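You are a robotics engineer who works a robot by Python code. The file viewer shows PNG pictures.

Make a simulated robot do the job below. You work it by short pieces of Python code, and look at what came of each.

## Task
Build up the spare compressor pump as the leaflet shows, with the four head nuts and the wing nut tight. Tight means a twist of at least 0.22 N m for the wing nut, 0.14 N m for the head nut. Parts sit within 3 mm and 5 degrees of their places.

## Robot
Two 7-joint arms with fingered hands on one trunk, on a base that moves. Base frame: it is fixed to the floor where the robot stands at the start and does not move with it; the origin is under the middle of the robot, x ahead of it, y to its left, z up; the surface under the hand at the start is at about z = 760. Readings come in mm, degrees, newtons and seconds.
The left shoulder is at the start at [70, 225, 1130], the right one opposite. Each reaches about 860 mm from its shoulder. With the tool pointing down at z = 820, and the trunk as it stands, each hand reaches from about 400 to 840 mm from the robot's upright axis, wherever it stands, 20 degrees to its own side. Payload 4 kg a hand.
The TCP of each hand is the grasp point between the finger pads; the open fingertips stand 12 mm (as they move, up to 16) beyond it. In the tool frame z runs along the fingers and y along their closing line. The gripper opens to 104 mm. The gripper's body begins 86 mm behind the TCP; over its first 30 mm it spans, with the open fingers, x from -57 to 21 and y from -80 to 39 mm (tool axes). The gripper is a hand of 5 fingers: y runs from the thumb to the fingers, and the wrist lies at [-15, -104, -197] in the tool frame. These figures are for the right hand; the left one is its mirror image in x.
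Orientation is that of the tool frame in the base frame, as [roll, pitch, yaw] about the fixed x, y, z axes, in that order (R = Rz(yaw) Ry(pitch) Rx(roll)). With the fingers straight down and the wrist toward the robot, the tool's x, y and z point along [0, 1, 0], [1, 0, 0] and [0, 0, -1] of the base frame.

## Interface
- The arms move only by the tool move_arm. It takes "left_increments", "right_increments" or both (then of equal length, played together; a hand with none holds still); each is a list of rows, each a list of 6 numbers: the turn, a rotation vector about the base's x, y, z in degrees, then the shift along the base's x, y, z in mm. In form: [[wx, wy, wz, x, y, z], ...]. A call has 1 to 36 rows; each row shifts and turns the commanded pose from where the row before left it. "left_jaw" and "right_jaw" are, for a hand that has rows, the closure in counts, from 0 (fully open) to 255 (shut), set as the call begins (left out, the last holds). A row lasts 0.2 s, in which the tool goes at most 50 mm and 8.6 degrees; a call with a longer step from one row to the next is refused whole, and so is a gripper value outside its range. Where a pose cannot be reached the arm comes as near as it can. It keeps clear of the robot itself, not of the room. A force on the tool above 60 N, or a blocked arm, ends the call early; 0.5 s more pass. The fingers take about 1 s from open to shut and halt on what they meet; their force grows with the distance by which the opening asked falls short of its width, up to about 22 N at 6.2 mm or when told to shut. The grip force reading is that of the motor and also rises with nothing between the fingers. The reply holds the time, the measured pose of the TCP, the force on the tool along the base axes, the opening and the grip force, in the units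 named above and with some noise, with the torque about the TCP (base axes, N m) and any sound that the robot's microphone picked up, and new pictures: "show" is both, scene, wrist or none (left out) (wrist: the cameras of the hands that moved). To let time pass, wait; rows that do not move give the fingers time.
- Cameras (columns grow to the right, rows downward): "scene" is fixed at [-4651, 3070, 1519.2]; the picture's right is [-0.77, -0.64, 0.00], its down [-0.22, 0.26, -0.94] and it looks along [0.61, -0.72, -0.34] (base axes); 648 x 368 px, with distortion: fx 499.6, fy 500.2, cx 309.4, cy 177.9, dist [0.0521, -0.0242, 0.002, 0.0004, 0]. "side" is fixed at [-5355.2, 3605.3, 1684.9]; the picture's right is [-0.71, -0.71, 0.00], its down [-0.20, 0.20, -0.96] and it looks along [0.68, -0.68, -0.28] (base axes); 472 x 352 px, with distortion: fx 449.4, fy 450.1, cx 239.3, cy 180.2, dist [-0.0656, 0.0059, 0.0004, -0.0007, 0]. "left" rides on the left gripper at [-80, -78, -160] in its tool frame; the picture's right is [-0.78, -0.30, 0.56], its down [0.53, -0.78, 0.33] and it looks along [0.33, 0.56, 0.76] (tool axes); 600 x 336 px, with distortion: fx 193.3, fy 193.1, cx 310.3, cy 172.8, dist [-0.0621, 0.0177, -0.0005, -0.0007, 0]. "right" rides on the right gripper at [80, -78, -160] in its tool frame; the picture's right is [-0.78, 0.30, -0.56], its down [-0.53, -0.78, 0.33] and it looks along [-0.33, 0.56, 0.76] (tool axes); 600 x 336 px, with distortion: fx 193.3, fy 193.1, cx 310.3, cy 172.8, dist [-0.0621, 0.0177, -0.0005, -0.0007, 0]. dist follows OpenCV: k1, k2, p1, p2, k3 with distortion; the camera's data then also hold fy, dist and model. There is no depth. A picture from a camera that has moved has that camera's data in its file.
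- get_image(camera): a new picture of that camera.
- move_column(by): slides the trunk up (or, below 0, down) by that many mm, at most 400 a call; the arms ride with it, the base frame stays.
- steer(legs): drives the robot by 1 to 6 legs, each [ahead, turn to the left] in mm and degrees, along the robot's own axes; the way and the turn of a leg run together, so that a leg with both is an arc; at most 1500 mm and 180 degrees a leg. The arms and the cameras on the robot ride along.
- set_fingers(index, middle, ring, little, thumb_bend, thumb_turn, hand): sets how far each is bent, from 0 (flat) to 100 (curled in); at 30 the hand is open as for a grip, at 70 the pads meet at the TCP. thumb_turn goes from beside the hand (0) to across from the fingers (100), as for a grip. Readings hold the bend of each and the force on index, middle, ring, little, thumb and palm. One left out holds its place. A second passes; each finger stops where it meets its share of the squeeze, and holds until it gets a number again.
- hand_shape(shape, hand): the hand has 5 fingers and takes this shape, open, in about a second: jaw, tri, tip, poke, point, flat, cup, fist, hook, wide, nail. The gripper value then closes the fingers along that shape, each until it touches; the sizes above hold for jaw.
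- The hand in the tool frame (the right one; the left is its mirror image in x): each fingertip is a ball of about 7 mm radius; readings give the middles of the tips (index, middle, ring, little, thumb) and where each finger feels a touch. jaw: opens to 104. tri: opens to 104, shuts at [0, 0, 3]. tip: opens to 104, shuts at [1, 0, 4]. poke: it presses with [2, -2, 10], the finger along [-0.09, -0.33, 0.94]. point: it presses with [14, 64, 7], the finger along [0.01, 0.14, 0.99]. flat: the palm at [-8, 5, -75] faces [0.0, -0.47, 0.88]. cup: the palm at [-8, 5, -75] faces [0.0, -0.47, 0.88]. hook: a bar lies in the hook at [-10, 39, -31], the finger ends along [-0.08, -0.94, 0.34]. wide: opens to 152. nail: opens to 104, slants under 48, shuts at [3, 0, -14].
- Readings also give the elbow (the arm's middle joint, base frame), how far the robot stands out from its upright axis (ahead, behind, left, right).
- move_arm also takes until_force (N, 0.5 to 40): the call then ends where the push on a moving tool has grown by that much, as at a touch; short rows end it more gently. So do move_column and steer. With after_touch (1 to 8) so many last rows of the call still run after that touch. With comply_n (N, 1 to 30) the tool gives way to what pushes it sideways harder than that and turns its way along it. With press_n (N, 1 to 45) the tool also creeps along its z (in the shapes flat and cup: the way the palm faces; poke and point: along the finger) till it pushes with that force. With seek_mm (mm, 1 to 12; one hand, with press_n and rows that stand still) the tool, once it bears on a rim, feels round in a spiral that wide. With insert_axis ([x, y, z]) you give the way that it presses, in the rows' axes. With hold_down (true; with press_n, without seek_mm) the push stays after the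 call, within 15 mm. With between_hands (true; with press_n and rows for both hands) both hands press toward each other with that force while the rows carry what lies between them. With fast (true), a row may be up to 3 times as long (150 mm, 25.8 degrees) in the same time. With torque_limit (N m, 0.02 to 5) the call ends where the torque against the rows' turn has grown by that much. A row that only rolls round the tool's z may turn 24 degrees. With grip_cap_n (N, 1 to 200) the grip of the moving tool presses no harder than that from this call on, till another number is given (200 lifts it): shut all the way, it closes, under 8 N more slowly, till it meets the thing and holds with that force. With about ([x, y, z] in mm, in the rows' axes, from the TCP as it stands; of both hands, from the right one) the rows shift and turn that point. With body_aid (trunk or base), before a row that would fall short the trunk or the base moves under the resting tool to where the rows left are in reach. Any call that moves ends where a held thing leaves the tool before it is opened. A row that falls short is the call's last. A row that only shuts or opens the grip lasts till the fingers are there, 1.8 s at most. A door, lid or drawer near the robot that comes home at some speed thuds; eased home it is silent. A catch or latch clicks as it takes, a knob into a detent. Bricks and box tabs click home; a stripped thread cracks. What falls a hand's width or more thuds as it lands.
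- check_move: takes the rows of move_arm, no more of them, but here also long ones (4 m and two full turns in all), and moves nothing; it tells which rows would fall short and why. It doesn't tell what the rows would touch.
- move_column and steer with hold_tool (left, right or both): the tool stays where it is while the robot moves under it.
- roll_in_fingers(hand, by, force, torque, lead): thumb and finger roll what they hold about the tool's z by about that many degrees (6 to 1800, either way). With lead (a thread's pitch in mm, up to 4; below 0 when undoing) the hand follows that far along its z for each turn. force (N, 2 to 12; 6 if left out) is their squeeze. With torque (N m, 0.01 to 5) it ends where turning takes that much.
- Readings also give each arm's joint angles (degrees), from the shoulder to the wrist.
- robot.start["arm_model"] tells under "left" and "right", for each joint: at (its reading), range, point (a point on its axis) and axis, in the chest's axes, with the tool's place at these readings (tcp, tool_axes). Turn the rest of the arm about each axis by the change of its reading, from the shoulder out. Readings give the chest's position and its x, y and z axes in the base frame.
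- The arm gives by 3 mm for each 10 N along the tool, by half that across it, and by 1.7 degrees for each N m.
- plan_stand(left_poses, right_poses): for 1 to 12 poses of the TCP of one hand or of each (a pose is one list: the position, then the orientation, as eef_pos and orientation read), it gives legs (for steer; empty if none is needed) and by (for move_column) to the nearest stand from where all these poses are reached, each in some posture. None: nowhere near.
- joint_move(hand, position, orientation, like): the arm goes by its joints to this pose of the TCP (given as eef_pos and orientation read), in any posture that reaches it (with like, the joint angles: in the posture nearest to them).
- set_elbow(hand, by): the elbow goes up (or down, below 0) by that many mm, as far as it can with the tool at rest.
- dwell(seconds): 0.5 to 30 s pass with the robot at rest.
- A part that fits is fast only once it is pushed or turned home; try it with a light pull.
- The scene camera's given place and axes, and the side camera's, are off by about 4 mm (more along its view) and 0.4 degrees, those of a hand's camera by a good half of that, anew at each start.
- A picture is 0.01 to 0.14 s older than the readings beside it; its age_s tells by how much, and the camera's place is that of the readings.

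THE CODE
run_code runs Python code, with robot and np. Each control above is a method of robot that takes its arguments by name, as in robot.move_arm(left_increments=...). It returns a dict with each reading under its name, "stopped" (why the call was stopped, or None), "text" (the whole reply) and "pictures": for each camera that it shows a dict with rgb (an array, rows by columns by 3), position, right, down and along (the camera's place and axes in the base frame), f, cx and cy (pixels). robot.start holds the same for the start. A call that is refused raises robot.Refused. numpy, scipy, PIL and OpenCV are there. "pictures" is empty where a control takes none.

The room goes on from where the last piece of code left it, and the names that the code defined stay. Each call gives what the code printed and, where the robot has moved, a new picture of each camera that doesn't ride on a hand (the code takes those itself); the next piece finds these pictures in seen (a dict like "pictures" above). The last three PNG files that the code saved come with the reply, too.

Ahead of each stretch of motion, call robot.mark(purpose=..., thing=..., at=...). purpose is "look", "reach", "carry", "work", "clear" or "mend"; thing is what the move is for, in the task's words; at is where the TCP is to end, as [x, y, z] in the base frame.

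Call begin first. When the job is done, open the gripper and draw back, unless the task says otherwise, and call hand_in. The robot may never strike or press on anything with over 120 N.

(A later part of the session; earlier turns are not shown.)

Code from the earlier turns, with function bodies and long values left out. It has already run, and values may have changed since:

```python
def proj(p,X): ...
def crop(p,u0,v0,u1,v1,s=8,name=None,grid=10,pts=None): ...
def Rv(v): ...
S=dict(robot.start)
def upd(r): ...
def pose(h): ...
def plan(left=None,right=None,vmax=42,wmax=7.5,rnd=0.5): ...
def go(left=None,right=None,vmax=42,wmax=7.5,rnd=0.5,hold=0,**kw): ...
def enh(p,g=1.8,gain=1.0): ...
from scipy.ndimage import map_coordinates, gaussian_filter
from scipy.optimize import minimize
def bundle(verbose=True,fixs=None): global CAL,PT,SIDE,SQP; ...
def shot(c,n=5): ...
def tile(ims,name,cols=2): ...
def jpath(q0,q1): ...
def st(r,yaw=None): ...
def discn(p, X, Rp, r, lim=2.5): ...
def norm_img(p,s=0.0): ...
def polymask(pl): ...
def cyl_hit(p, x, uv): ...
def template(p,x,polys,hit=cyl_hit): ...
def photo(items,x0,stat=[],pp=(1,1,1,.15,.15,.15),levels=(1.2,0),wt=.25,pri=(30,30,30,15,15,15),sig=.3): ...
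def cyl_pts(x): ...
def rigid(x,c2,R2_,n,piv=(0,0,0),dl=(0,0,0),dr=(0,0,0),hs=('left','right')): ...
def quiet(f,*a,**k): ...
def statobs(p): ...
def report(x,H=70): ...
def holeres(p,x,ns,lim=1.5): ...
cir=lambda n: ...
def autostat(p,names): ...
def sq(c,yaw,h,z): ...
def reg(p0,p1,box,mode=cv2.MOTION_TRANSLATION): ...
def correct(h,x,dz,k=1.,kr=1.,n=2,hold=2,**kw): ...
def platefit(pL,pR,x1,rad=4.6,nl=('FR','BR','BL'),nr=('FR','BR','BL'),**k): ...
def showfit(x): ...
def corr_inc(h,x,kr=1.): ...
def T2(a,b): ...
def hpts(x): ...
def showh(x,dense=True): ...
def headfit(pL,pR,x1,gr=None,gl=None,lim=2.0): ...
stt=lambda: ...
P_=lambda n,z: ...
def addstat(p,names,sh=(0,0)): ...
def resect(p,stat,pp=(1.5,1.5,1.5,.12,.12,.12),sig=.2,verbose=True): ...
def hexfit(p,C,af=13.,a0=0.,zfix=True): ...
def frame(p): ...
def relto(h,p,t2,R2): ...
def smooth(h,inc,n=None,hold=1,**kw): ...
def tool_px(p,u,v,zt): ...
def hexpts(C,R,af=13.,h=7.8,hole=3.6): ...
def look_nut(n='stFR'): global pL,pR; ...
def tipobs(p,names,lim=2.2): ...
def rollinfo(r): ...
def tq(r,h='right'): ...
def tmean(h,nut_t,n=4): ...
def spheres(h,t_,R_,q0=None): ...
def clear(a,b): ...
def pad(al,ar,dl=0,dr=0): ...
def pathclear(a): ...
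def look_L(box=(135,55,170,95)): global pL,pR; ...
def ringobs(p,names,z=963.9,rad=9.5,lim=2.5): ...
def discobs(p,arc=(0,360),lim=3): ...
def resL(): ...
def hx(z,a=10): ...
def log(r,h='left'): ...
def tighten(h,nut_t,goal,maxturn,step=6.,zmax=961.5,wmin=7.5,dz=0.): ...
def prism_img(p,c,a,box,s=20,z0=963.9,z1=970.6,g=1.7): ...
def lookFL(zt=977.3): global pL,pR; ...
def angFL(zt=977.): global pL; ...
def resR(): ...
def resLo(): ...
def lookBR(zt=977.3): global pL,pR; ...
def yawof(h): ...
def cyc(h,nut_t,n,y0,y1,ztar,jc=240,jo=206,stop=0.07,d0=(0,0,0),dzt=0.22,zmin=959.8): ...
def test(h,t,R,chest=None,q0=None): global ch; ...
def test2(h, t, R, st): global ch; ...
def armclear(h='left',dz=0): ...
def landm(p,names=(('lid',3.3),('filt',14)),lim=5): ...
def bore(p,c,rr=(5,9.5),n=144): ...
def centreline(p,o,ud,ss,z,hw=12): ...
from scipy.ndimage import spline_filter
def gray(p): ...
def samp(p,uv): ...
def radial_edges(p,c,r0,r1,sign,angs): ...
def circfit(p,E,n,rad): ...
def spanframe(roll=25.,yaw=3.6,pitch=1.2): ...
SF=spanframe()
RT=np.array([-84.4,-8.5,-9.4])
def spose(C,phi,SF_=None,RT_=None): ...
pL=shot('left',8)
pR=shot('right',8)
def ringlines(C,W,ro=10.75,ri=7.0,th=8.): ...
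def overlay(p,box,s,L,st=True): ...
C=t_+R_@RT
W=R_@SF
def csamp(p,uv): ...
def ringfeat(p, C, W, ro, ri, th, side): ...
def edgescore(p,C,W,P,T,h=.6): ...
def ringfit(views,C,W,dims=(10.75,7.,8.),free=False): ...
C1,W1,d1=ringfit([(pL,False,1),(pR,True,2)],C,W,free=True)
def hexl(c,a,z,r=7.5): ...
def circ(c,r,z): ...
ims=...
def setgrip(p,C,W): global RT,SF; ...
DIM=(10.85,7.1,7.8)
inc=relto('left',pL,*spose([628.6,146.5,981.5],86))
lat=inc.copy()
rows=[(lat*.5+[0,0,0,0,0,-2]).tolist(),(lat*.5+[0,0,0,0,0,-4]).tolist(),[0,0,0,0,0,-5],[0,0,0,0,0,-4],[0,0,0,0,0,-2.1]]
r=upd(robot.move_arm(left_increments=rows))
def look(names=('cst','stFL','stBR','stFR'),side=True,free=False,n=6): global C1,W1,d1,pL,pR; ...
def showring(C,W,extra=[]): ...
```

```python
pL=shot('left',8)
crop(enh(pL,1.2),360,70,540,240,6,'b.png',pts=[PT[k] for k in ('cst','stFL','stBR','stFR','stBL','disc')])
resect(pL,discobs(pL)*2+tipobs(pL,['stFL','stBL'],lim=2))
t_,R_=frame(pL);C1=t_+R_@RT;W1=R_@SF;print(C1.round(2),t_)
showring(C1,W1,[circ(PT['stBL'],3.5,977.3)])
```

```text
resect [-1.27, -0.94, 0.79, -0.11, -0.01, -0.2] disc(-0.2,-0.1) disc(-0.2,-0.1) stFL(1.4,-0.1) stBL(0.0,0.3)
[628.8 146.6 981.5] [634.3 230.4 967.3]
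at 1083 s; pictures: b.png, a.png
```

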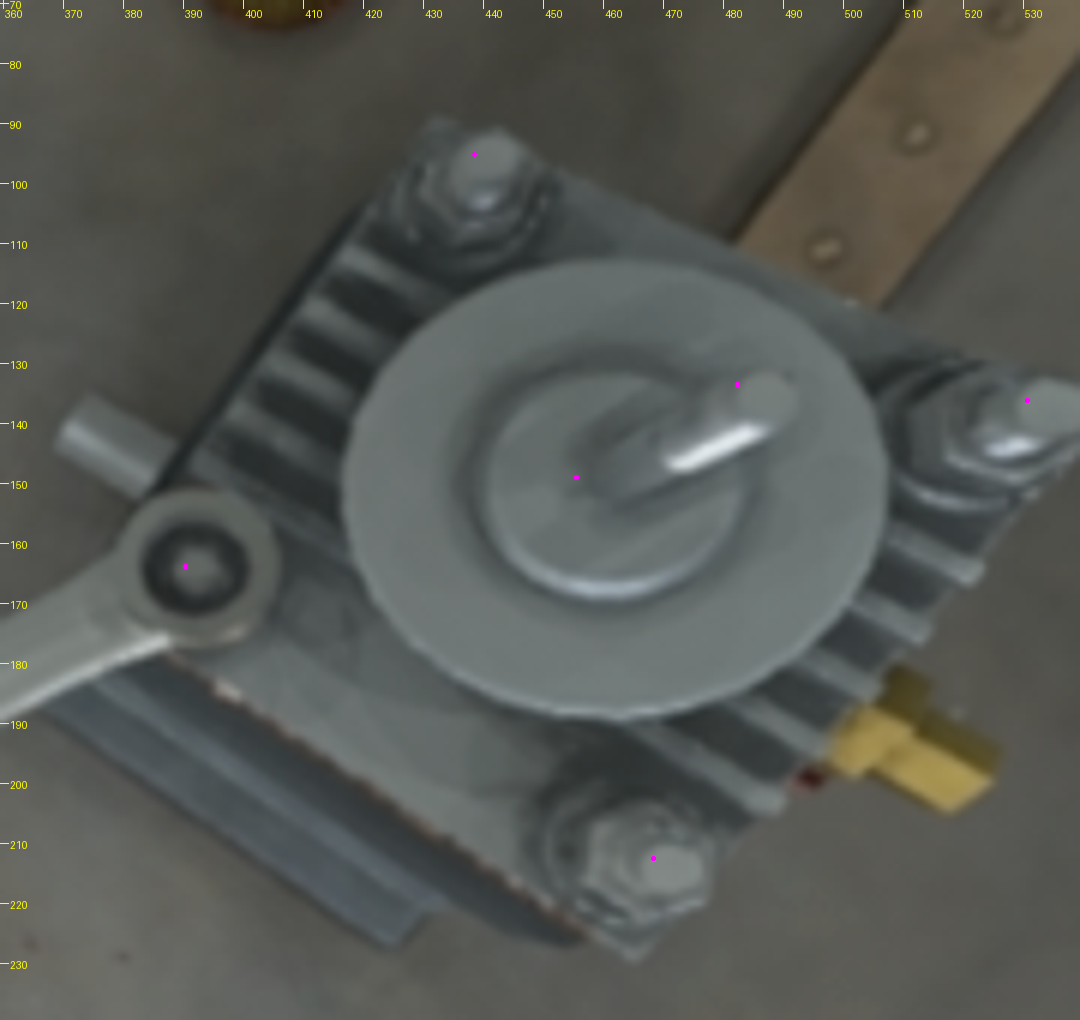

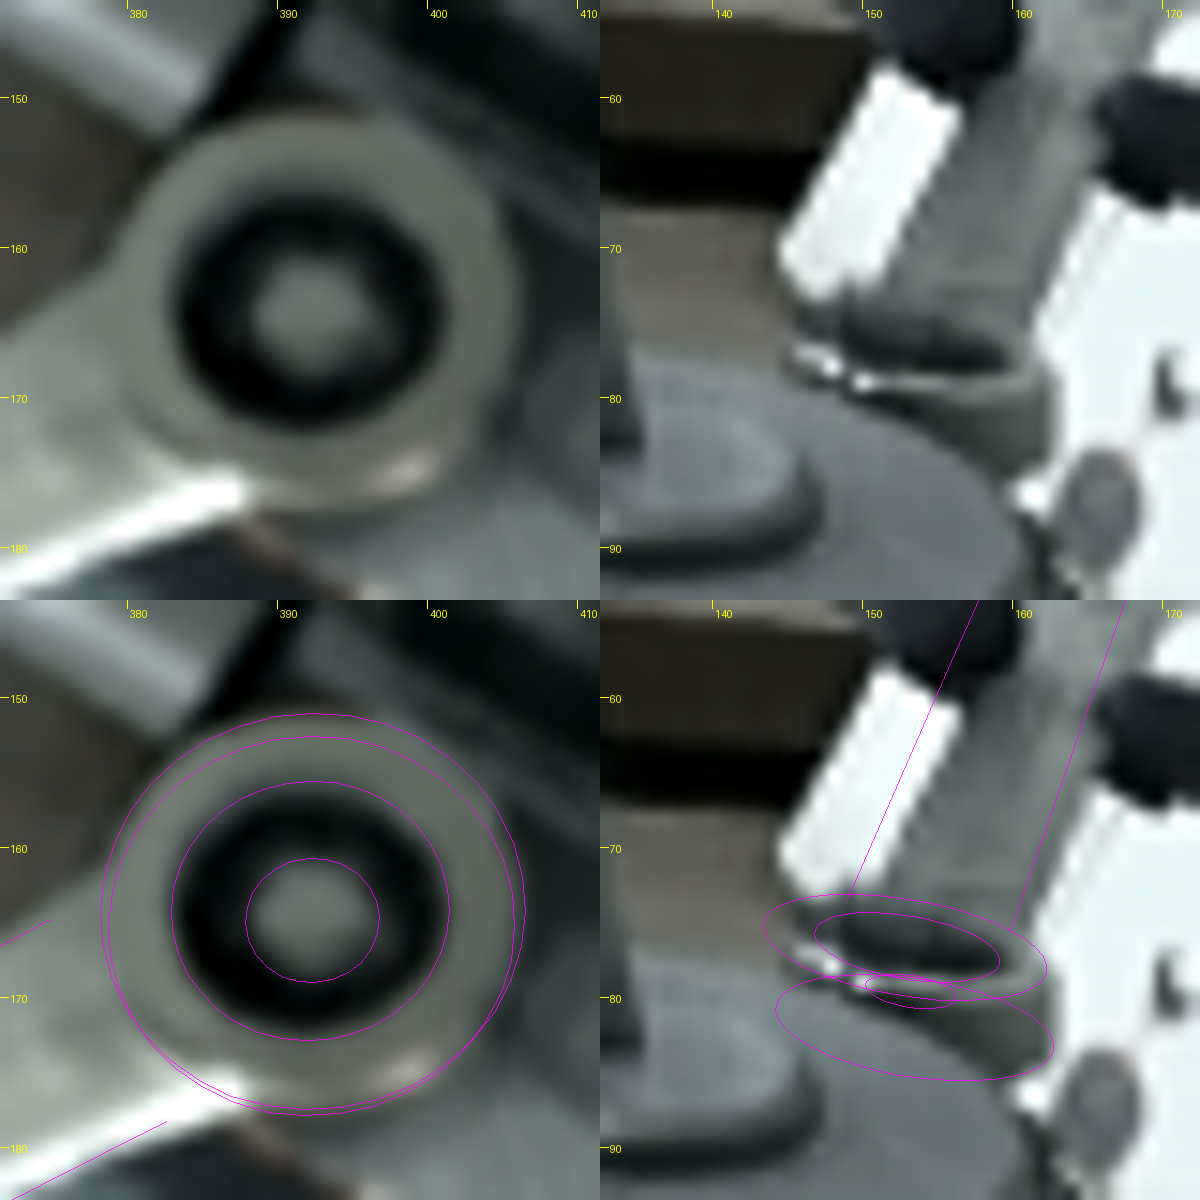

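```python
pRa=pR;pLa=pL
r=upd(robot.move_arm(left_increments=[[0,0,0,0,0,-2],[0,0,0,0,0,-1.5],[0,0,0,0,0,-1.25],[0,0,0,0,0,-1.25],[0]*6,[0]*6]));log(r)
def resL2(names=('stBL',),others=('cst','stFL','stBR','stFR')):
    resect(pL,discobs(pL,lim=6)*2+tipobs(pL,list(names),lim=3),verbose=False)
    resect(pL,discobs(pL)*2+tipobs(pL,list(names),lim=1.5)*2+tipobs(pL,list(others),lim=1.5))
def look(names=('stBL',),others=('cst','stFL','stBR','stFR'),n=6,rn=('cst','stFL','stFR')):
    global pL,pR,C1,W1,d1
    pL=shot('left',n);pR=shot('right',n);resL2(names,others)
    resect(pR,discobs(pR)*2+tipobs(pR,list(rn),lim=3)+landm(pR),verbose=False)
    t_,R_=frame(pL);C1=t_+R_@RT;W1=R_@SF
    print('pred',C1.round(2).tolist(),'n',W1[:,2].round(3).tolist(),'phi %.1f'%np.degrees(np.arctan2(W1[1,0],W1[0,0])))
look();showring(C1,W1,[circ(PT['stBL'],3.5,977.3)])
```

```text
t1084.4 [633.4, 228.9, 962.6] yaw-0.4 F [-0.34, -0.27, -0.57] T [0.02, -0.01, -0.01] w 4.4 g 10.6 ff 9.3 9.4 tips [-3.9, 8.2, -13.5] [-3.0, -12.8, -13.9] touch [-4.0, 3.6, -11.7] [-1.8, -8.7, -7.0] 
resect [-0.06, -0.67, 0.78, -0.25, 0.02, -0.13] disc(-0.5,-0.0) disc(-0.5,-0.0) stBL(0.1,0.3) stBL(0.1,0.3) cst(0.1,-0.6) stFL(0.0,0.1) stBR(0.2,0.4) stFR(0.1,-0.4)
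pred [628.57, 146.81, 975.1] n [0.005, 0.002, 1.0] phi 86.3
at 1084 s; pictures: scene, side, a.png
```

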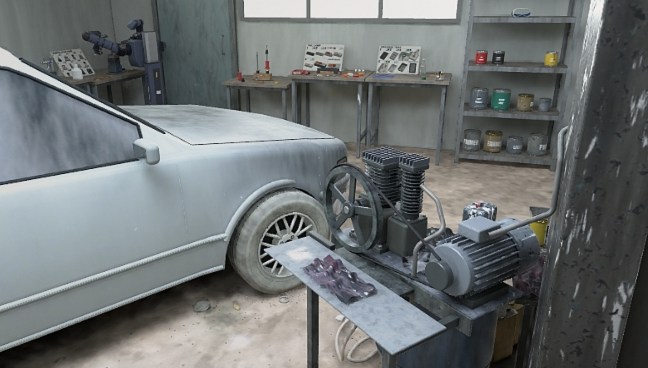

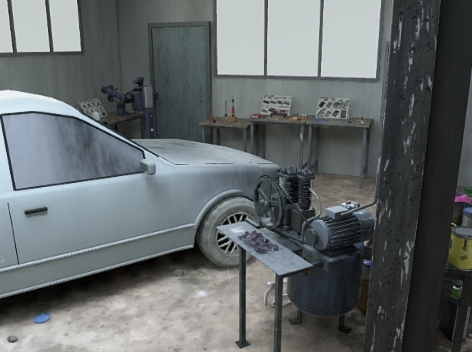

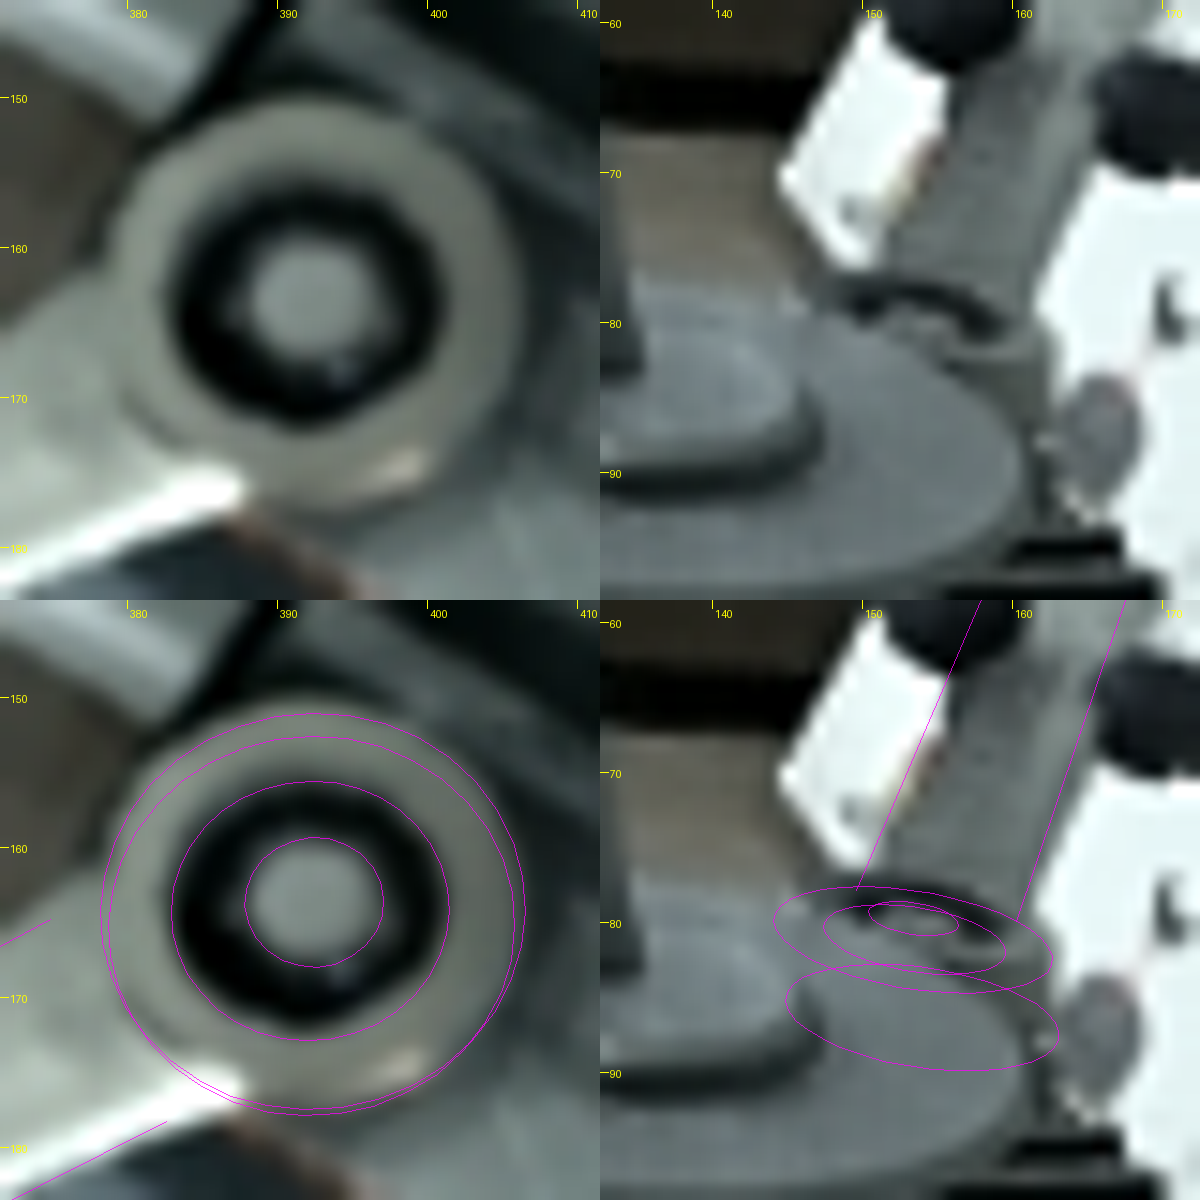

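```python
def about(nm):
    t_,R_=frame(pL);return (np.r_[PT[nm][:2],970]-t_).round(2).tolist()
ab=about('stBL');print(ab)
rows=[[0,0,2,0,0,-.3],[0,0,2,0,0,-.3],[0,0,-2,0,0,-.3],[0,0,-2,0,0,-.3],[0,0,-2,0,0,-.4],[0,0,-2,0,0,-.4],[0,0,-1,0,0,-.4],[0]*6,[0]*6,[0]*6]
r=upd(robot.move_arm(left_increments=rows,about=ab));log(r)
look();showring(C1,W1,[circ(PT['stBL'],3.5,977.3)])
```

```text
[-5.58, -84.1, 9.1]
t1086.5 [640.0, 230.3, 960.4] yaw-5.6 F [-2.55, -0.1, 0.04] T [0.02, -0.01, 0.02] w 4.3 g 9.7 ff 8.7 10.8 tips [-3.9, 8.2, -13.5] [-3.0, -12.8, -13.9] touch [-2.9, 5.0, -11.7] [-0.9, -8.3, -6.7] 
resect [-1.75, -0.93, 1.12, -0.2, 0.09, -0.12] disc(-0.4,-0.0) disc(-0.4,-0.0) stBL(0.2,0.4) stBL(0.2,0.4) cst(-0.0,-0.8) stFL(-0.2,0.1) stBR(0.2,0.3) stFR(0.2,-0.5)
pred [627.95, 146.64, 972.6] n [-0.001, -0.003, 1.0] phi 81.1
at 1087 s; pictures: scene, side, a.png
```

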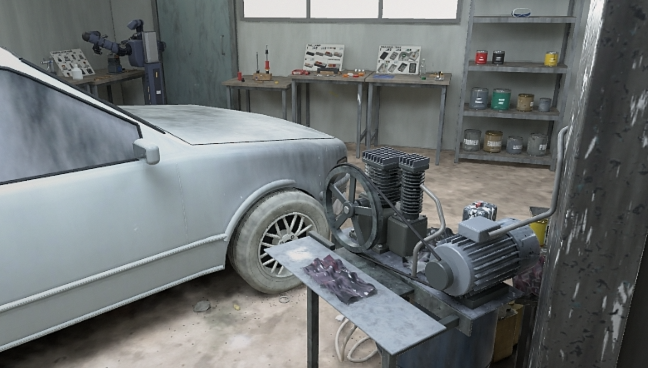

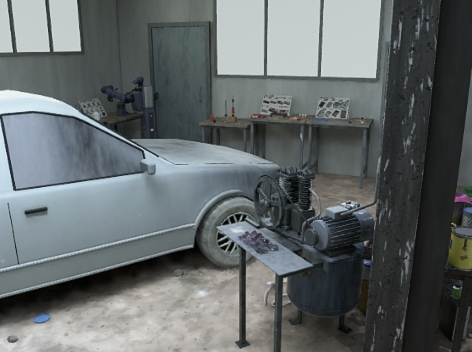

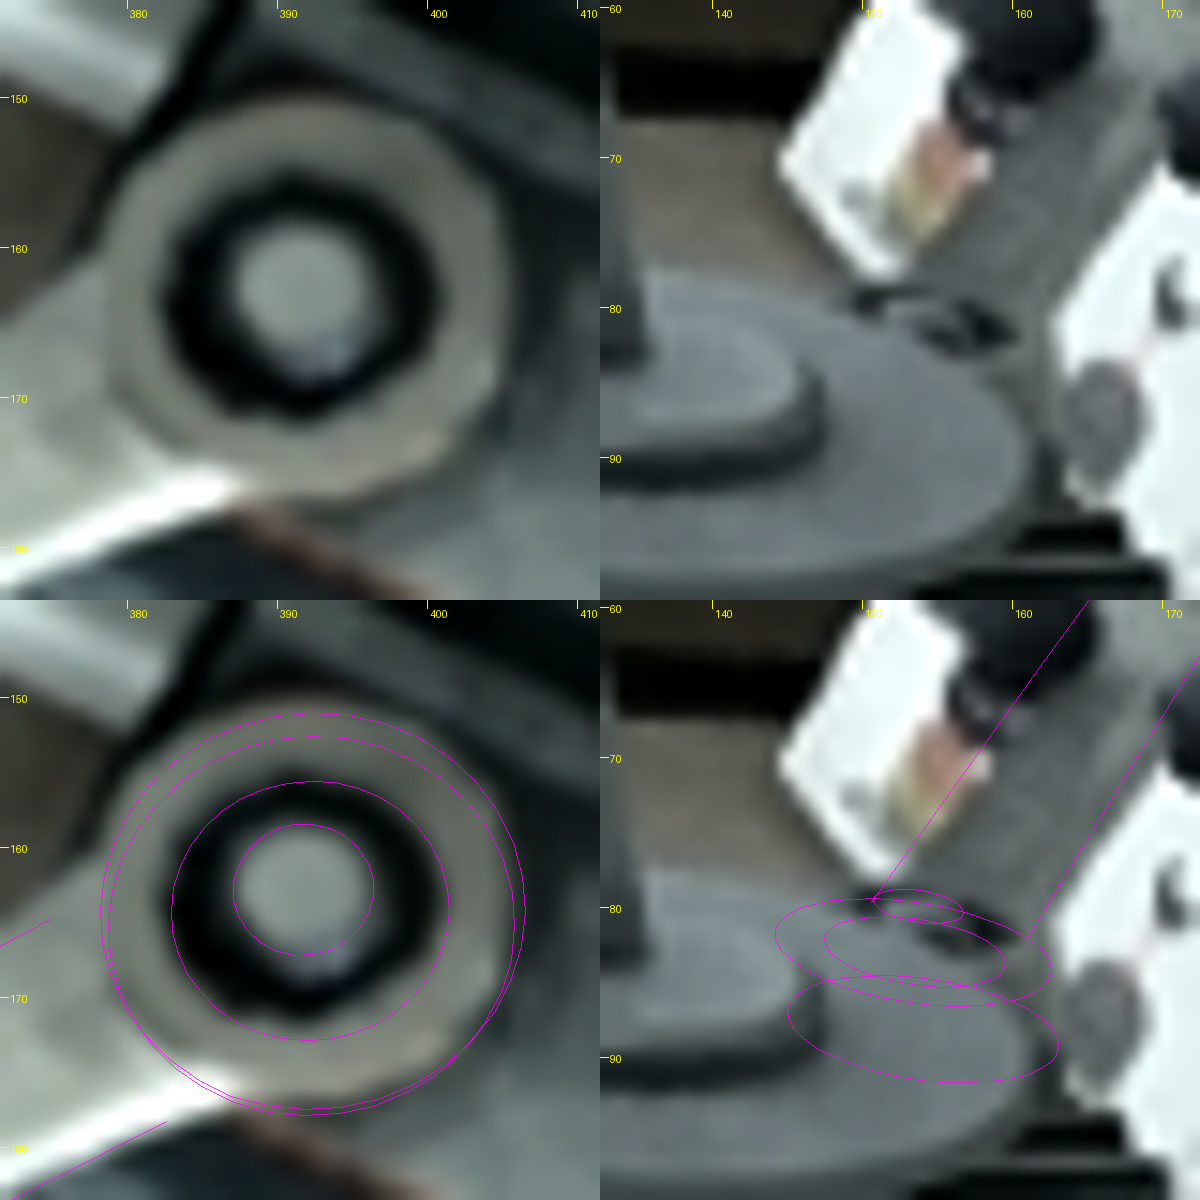

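```python
def twist(nm,n=3,sec=0.6):
    rr=-np.array(about(nm))/1000;F=[];T=[];D=[]
    for i in range(n):
        r=upd(robot.dwell(seconds=sec));F.append(r['left_mean force']);T.append(r['left_torque'][2]);D.append(r['left_finger forces'][4]-r['left_finger forces'][0])
    F=np.array(F);tw=np.cross(rr,F)[:,2]
    print('F',F.tolist(),'Tz',T,'dF',np.round(D,1).tolist(),'twist %.3f'%(tw.mean()+np.mean(T)),'w',r['left_grip_width'],r['left_touch'][0],r['left_touch'][4]);return tw.mean()+np.mean(T)
twist('stBL')
print([l for l in S['text'].split('\n') if 'mean' in l])
```

```text
F [[-2.26, 0.14, -0.24], [-2.28, 0.25, 0.11], [-2.07, -0.05, -0.29]] Tz [0.0, -0.02, 0.02] dF [2.1, 2.0, 2.2] twist 0.185 w 4.3 [-3.1, 4.0, -12.3] [-0.8, -8.5, -6.9]
['left_mean force: [-2.07, -0.05, -0.29]', 'right_mean force: [-0.01, 0.03, 0.37]']
at 1088 s; pictures: scene, side
```

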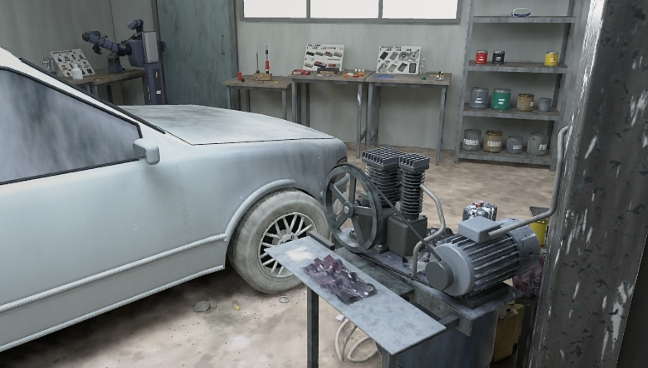

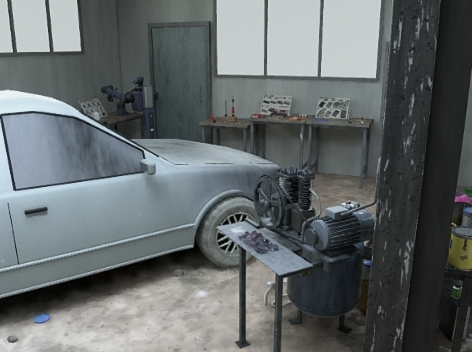

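```python
robot.mark(purpose="work",thing="back-left head nut",at=[644,229,960])
ab=about('stBL')
r=upd(robot.move_arm(left_increments=[[0,0,-1,0,0,0]]*3+[[0]*6]*3,about=ab));log(r)
look();showring(C1,W1,[circ(PT['stBL'],3.5,977.3)]);twist('stBL',2)
```

```text
t1089.6 [644.9, 229.5, 959.3] yaw-8.3 F [-2.68, 0.11, 0.1] T [-0.02, -0.03, 0.03] w 4.3 g 10.4 ff 8.6 11.0 tips [-3.9, 8.2, -13.5] [-2.7, -13.5, -14.2] touch [-3.0, 3.9, -12.0] [-0.3, -9.1, -7.7] 
resect [-0.9, -0.68, 0.66, -0.26, 0.16, -0.17] disc(-0.4,-0.0) disc(-0.4,-0.0) stBL(0.2,0.4) stBL(0.2,0.4) cst(-0.1,-0.8) stFL(0.0,0.1) stBR(0.2,0.3) stFR(0.1,-0.4)
pred [627.88, 146.7, 972.11] n [-0.002, -0.002, 1.0] phi 78.3
F [[-2.69, -0.51, 0.42], [-3.12, -0.09, 0.87]] Tz [-0.01, 0.0] dF [2.5, 2.5] twist 0.230 w 4.3 [-2.9, 4.7, -11.6] [-0.8, -9.1, -7.0]
at 1091 s; pictures: scene, side, a.png
```

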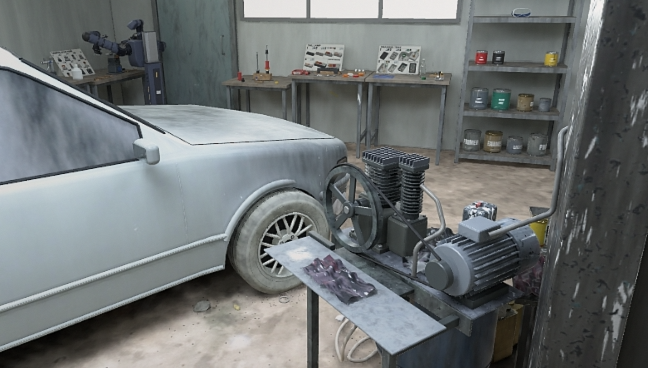

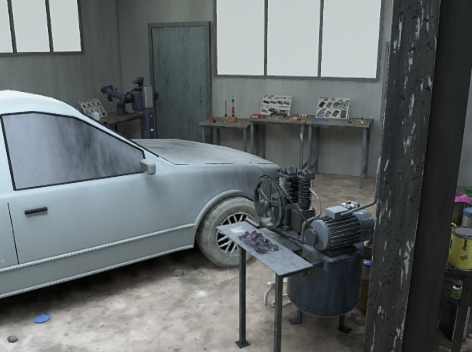

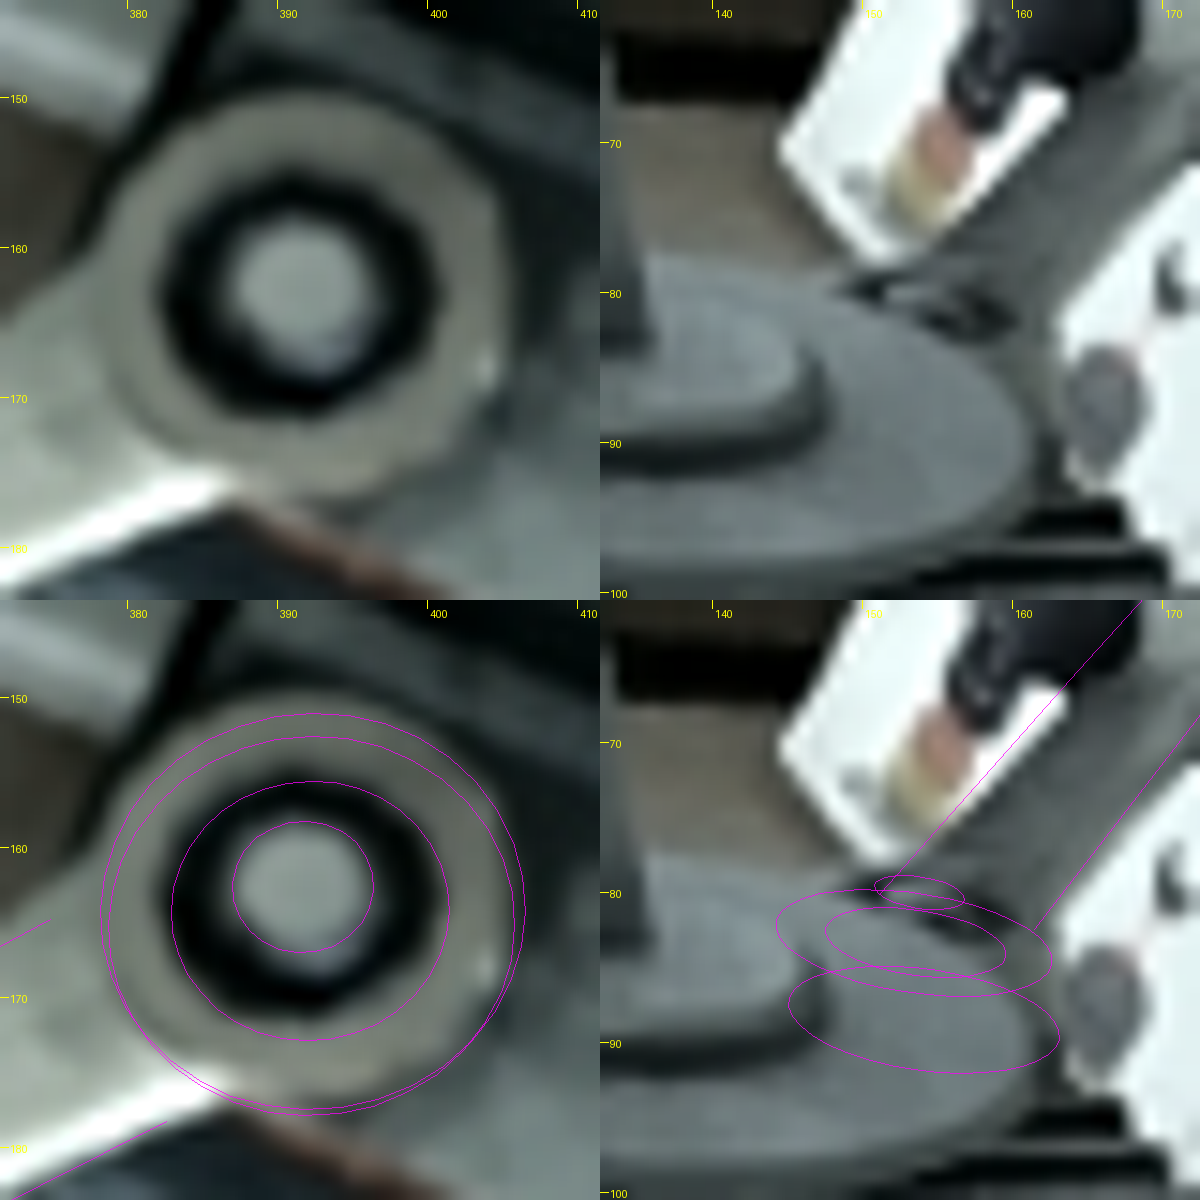

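```python
robot.mark(purpose="clear",thing="ring spanner off back-left head nut",at=[640,230,980])
ab=about('stBL')
r=upd(robot.move_arm(left_increments=[[0,0,1.25,0,0,1.0]]*2+[[0,0,0,0,0,1.0]]+[[0]*6]*3,about=ab));log(r)
```

```text
t1092.1 [641.8, 228.9, 961.9] yaw-6.3 F [-0.23, -1.08, -0.53] T [0.03, 0.01, -0.04] w 4.3 g 10.0 ff 9.2 9.4 tips [-3.9, 8.2, -13.5] [-2.8, -13.2, -13.6] touch [-2.9, 4.1, -11.7] [-2.8, -8.3, -7.5]
at 1092 s; pictures: scene, side
```

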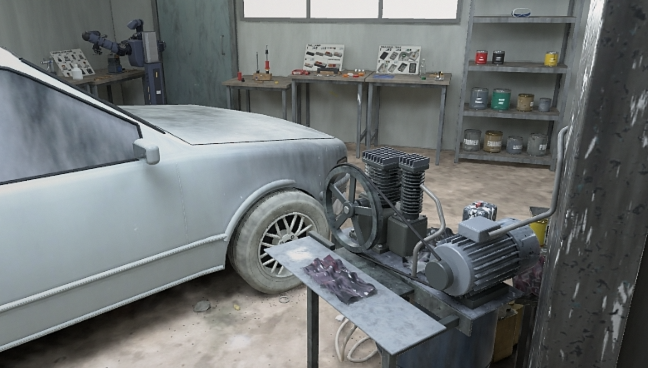

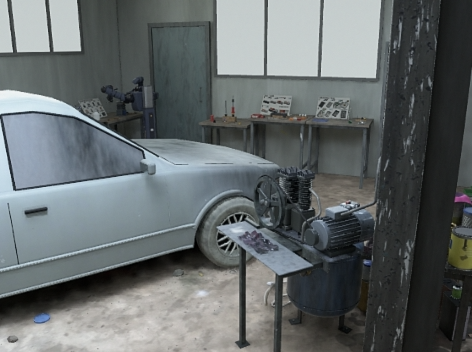

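```python
rows=[[0,0,0.4,0,-.6,1.0],[0,0,.3,0,0,1.5],[0,0,-.3,0,0,1.5],[0,0,.3,0,0,2],[0,0,0,0,0,3],[0,0,0,0,0,3],[0]*6,[0]*6]
r=upd(robot.move_arm(left_increments=rows,about=ab));log(r)
look();showring(C1,W1,[circ(PT['stBL'],3.5,977.3)])
```

```text
t1093.8 [641.5, 229.0, 973.4] yaw-5.5 F [0.21, -0.28, -1.03] T [-0.02, 0.0, -0.01] w 4.3 g 10.3 ff 9.3 9.3 tips [-3.9, 8.2, -13.5] [-2.8, -13.2, -13.6] touch [-2.5, 3.5, -12.4] [-1.8, -9.7, -6.8] 
resect [-0.43, -0.33, 0.01, -0.2, 0.02, -0.13] disc(-0.4,-0.1) disc(-0.4,-0.1) stBL(-0.0,0.5) stBL(-0.0,0.5) cst(0.1,-0.3) stFL(0.1,-0.2) stBR(0.3,0.9) stFR(0.1,-0.2)
pred [628.65, 146.15, 988.25] n [0.001, -0.001, 1.0] phi 81.2
at 1094 s; pictures: scene, side, a.png
```

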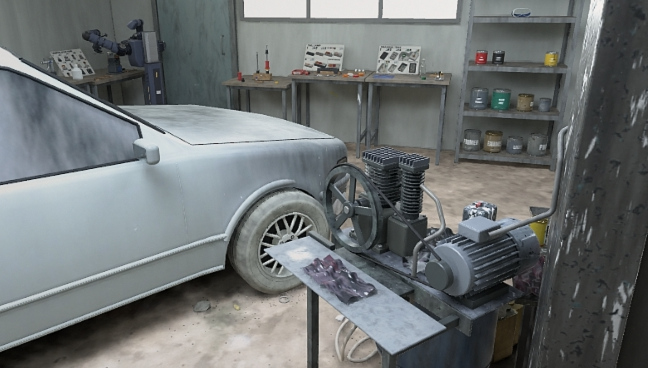

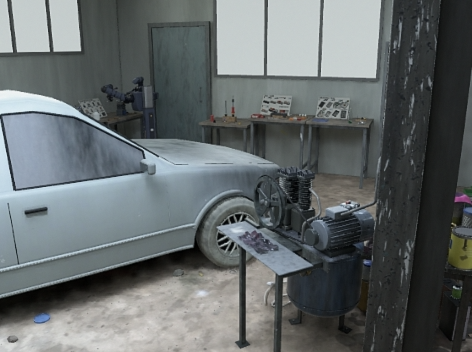

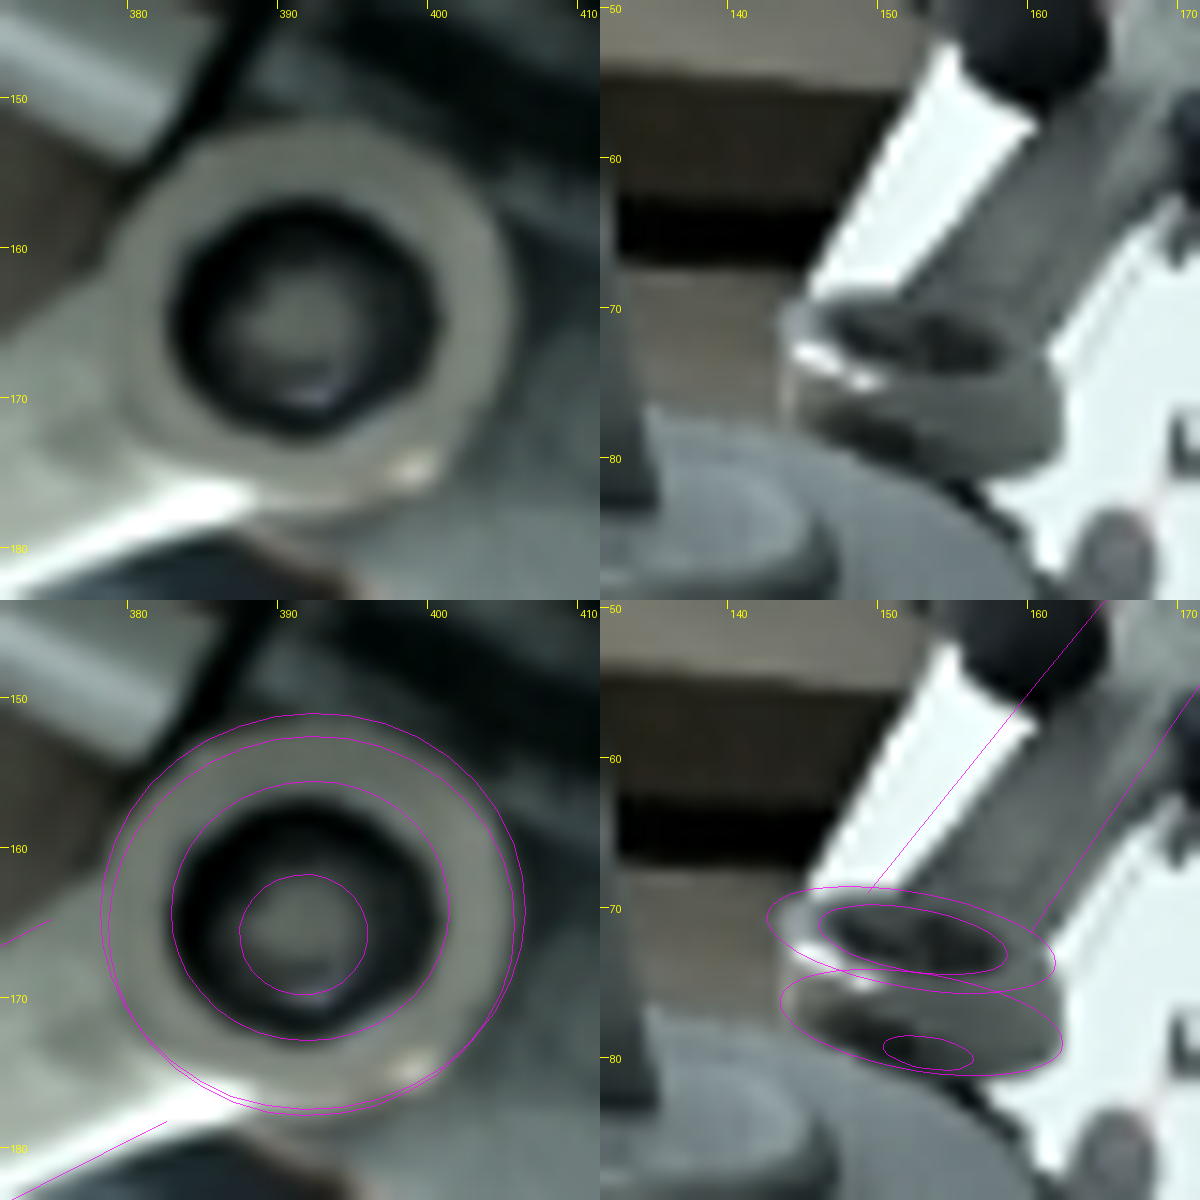

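```python
pL=shot('left',10);resL2()
nm='stFL';u_,v_=proj(pL,np.r_[PT[nm][:2],971]);box=(int(u_)-15,int(v_)-15,int(u_)+15,int(v_)+15)
tile([overlay(pL,box,18,[])]+[overlay(pL,box,18,[hexl(PT[nm],a,970.4),circ(PT[nm],3.5,977.3)]) for a in (51,56,61)],'a.png')
for nm,a0 in (('stFL',56),('stBR',36),('stFR',0)): print(nm,hexfit(pL,np.r_[PT[nm][:2],970.3],a0=a0))
WP=[spose([622,149,998],85),spose([594,143,999],100),spose([569,122,997],115),spose([567.9,120.5,989],116)]
for w in WP: print(w[0].round(),test2('left',*w,(160,-1,0,1043))[0])
a=plan(left=WP,vmax=22,wmax=5,rnd=.5);print(len(a['left_increments']),robot.check_move(**a)['text'][:200])
```

```text
resect [-0.36, -0.37, 0.06, -0.2, 0.01, -0.12] disc(-0.4,-0.1) disc(-0.4,-0.1) stBL(-0.0,0.5) stBL(-0.0,0.5) cst(0.1,-0.3) stFL(0.1,-0.1) stBR(0.3,0.8) stFR(0.1,-0.1)
stFL [-0.1  0.  51.4 13.7]
stBR [-0.1  0.4 34.3 13.1]
stFR [ 0.1 -0.2  2.2 13.5]
[630. 233. 984.] m27 leaf135 pump63
[580. 226. 985.] m23 leaf179 pump55
[534. 198. 983.] m15 leaf228 pump46
[531. 196. 975.] m14 leaf227 pump44
10 every row is in reach
left fingertips at the last pose, as now bent (base frame): [[543.0, 199.0, 986.0], [541.0, 213.0, 1032.0], [533.0, 229.0, 1038.0], [527.0, 239.0, 1043.0], [525.0, 190.0, 994.0]]
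at 1094 s; pictures: scene, side, a.png
```

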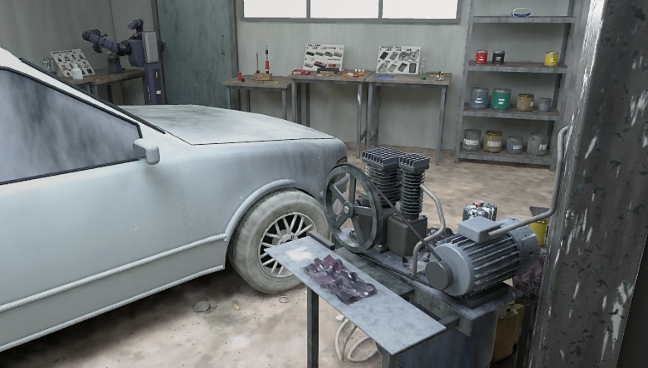

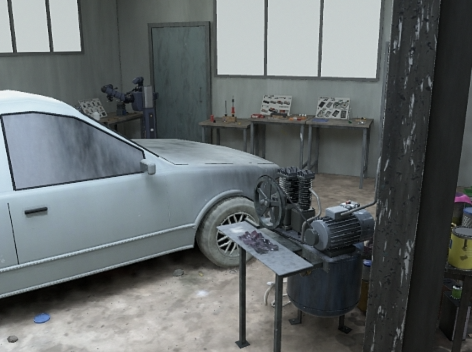

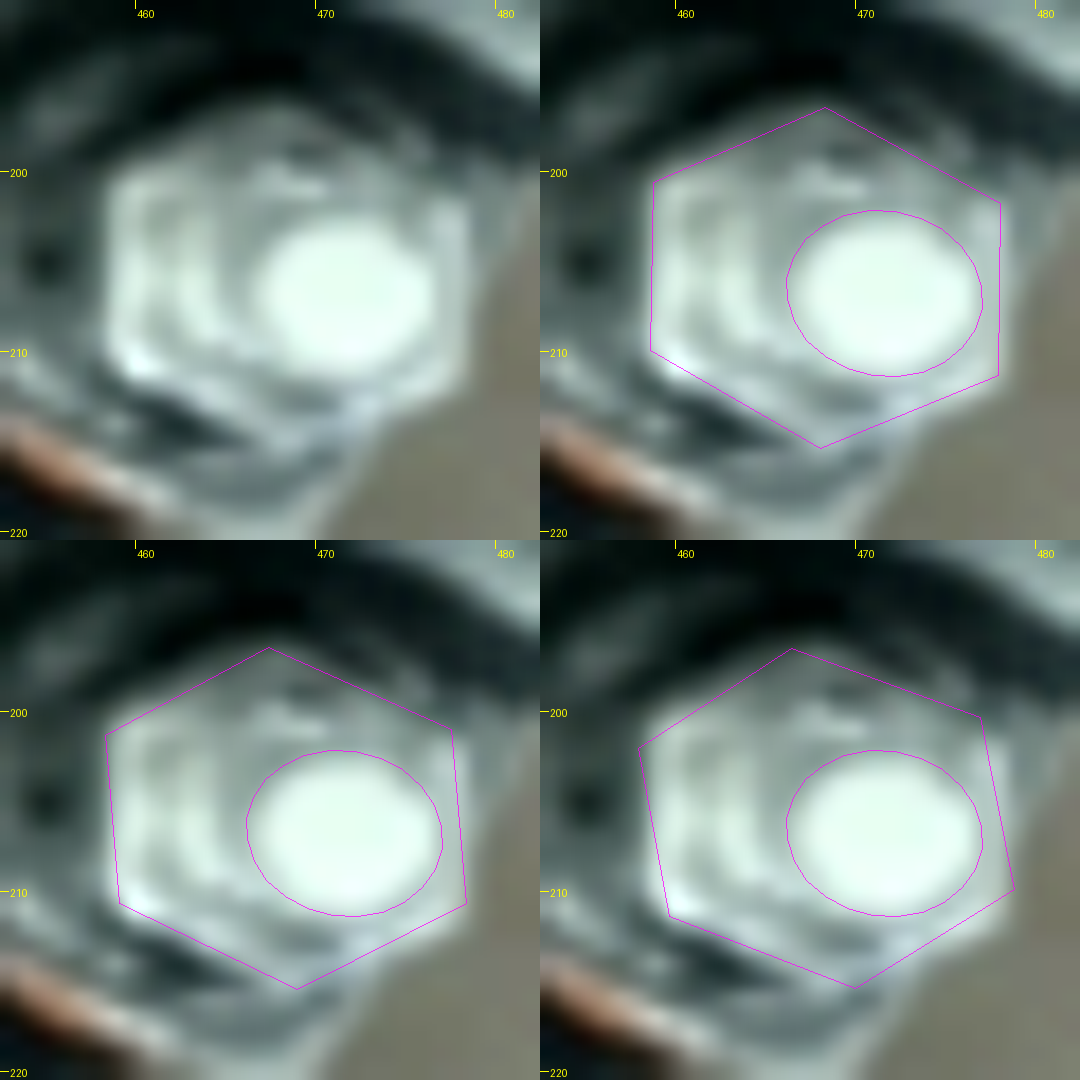

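```python
t_,R_=frame(pL);off=pose('left')[0]-t_;print(off)
WP=[spose([622,149,998],85),spose([594,143,999],99),spose([569,122,997],112.5),spose([567.9,120.5,989],113.5)]
WP=[(w[0]+np.clip(off,-1.2,1.2),w[1]) for w in WP]
robot.mark(purpose="carry",thing="ring spanner to front-left head nut",at=WP[-1][0].round().tolist())
r=go(left=WP,vmax=22,wmax=5,rnd=.5);log(r)
look(('stFL',),('cst','stBL','stFR'),rn=('cst','stFL','stFR'));showring(C1,W1,[circ(PT['stFL'],3.5,977.3)])
```

```text
[-0.3 -0.1 -0.8]
t 1096.1 stopped None
  left [533.7, 198.1, 974.2] [-159.9, 2.2, 117.0] F [-0.2, -0.5, -1.2] T [-0.01, 0.0, 0.01] w 4.3 g 10.1 ff [9.3, 0.0, 0.1, 0.1, 9.3, 0.0]
t1096.1 [533.7, 198.1, 974.2] yaw27.0 F [-0.2, -0.5, -1.2] T [-0.01, 0.0, 0.01] w 4.3 g 10.1 ff 9.3 9.3 tips [-3.9, 8.2, -13.5] [-2.8, -13.2, -13.6] touch [-2.2, 4.4, -12.2] [-2.4, -8.5, -6.8] 
resect [-0.43, -0.84, 0.13, -0.09, -0.07, -0.16] disc(-0.5,0.3) disc(-0.5,0.3) stFL(0.7,0.0) stFL(0.7,0.0) cst(0.1,-0.1) stBL(-0.1,-0.2) stFR(-0.0,-0.1)
pred [568.12, 120.12, 987.53] n [0.004, -0.002, 1.0] phi 113.6
at 1096 s; pictures: scene, side, a.png
```

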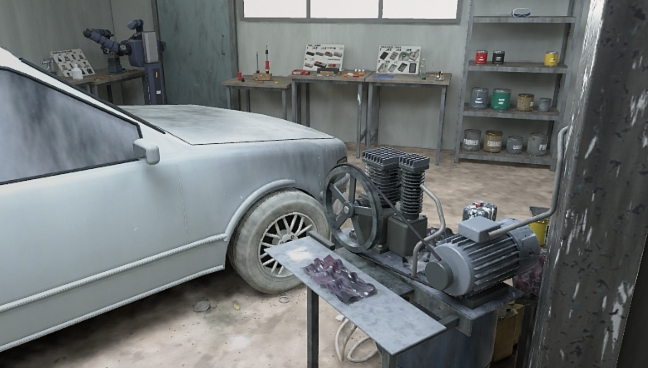

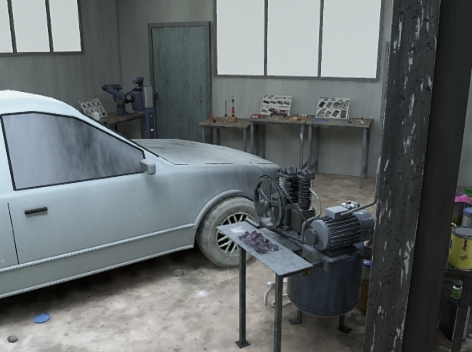

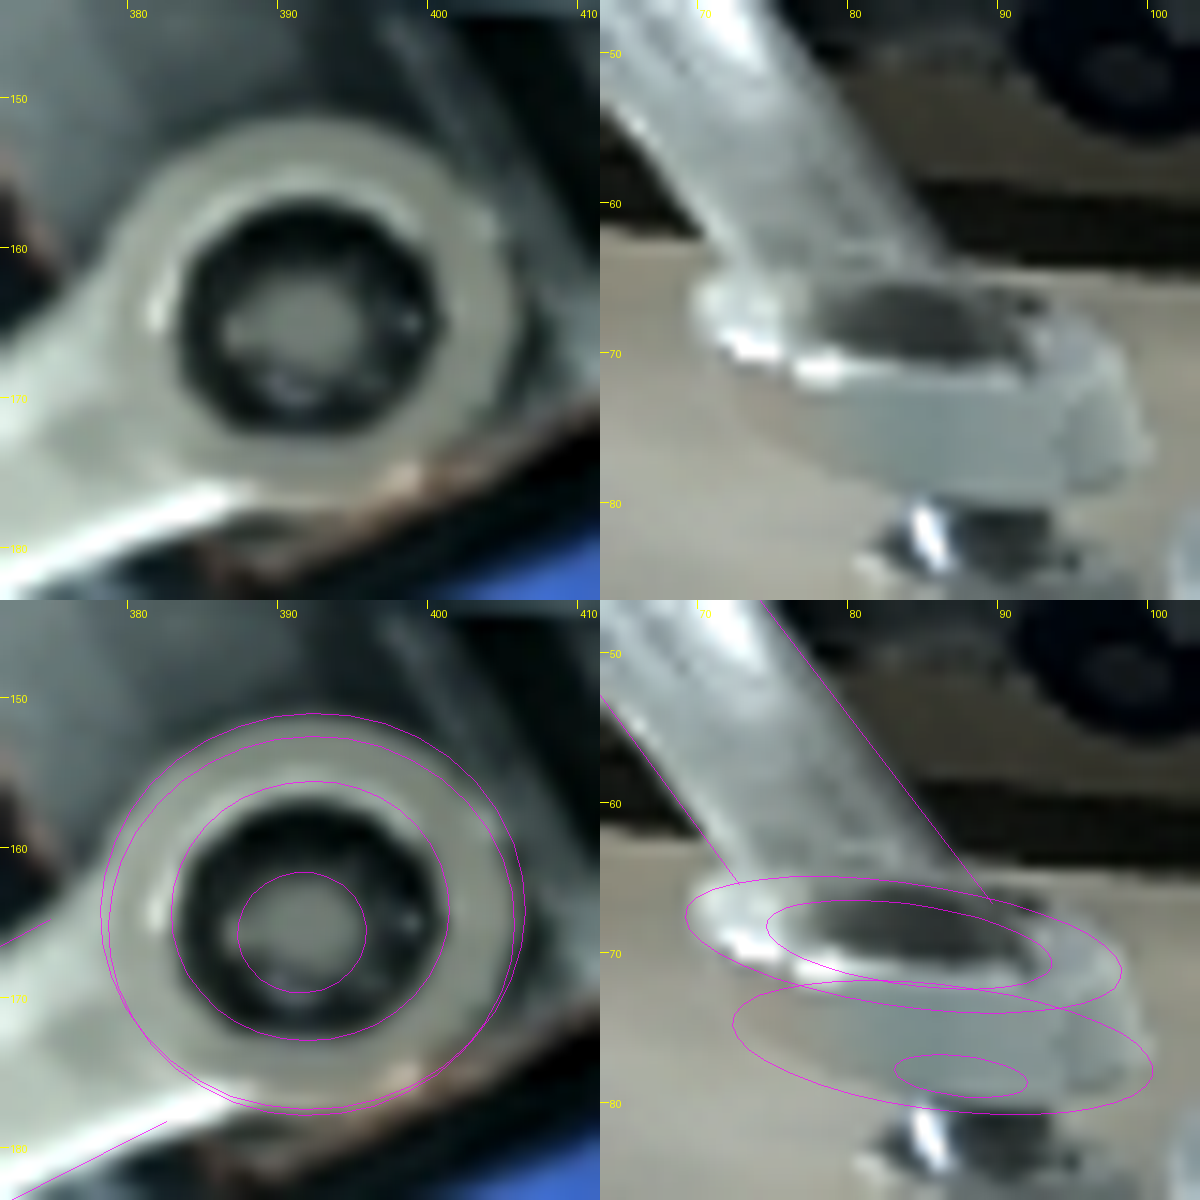

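```python
robot.mark(purpose="work",thing="ring spanner onto front-left head nut",at=[533,198,960])
ab=about('stFL')
rows=[[0,0,0,-.1,.2,-3],[0,0,0,-.1,.1,-4],[0,0,0,0,0,-2.5],[0,0,1.5,0,0,-1.2],[0,0,0.5,0,0,-1],[0,0,-2,0,0,-1],[0,0,-1.5,0,0,-.8],[0]*6,[0]*6,[0]*6]
r=upd(robot.move_arm(left_increments=rows,about=ab));log(r)
look(('stFL',),('cst','stBL','stFR'),rn=('cst','stFL','stFR'));showring(C1,W1,[circ(PT['stFL'],3.5,977.3)])
```

```text
t1098.5 [535.7, 199.5, 959.8] yaw25.5 F [0.23, 0.18, -0.59] T [0.01, 0.02, 0.01] w 4.9 g 10.1 ff 9.6 9.4 tips [-3.6, 7.6, -14.5] [-2.2, -13.2, -15.6] touch [-3.4, 4.3, -11.9] [-3.6, -8.2, -6.6] 
resect [-0.67, 0.5, 0.56, -0.08, -0.04, -0.16] disc(-0.3,-0.1) disc(-0.3,-0.1) stFL(0.5,0.5) stFL(0.5,0.5) cst(-0.0,-0.0) stBL(0.2,-0.3) stFR(-0.2,-0.1)
pred [567.99, 121.64, 974.71] n [-0.001, -0.005, 1.0] phi 112.2
at 1098 s; pictures: scene, side, a.png
```

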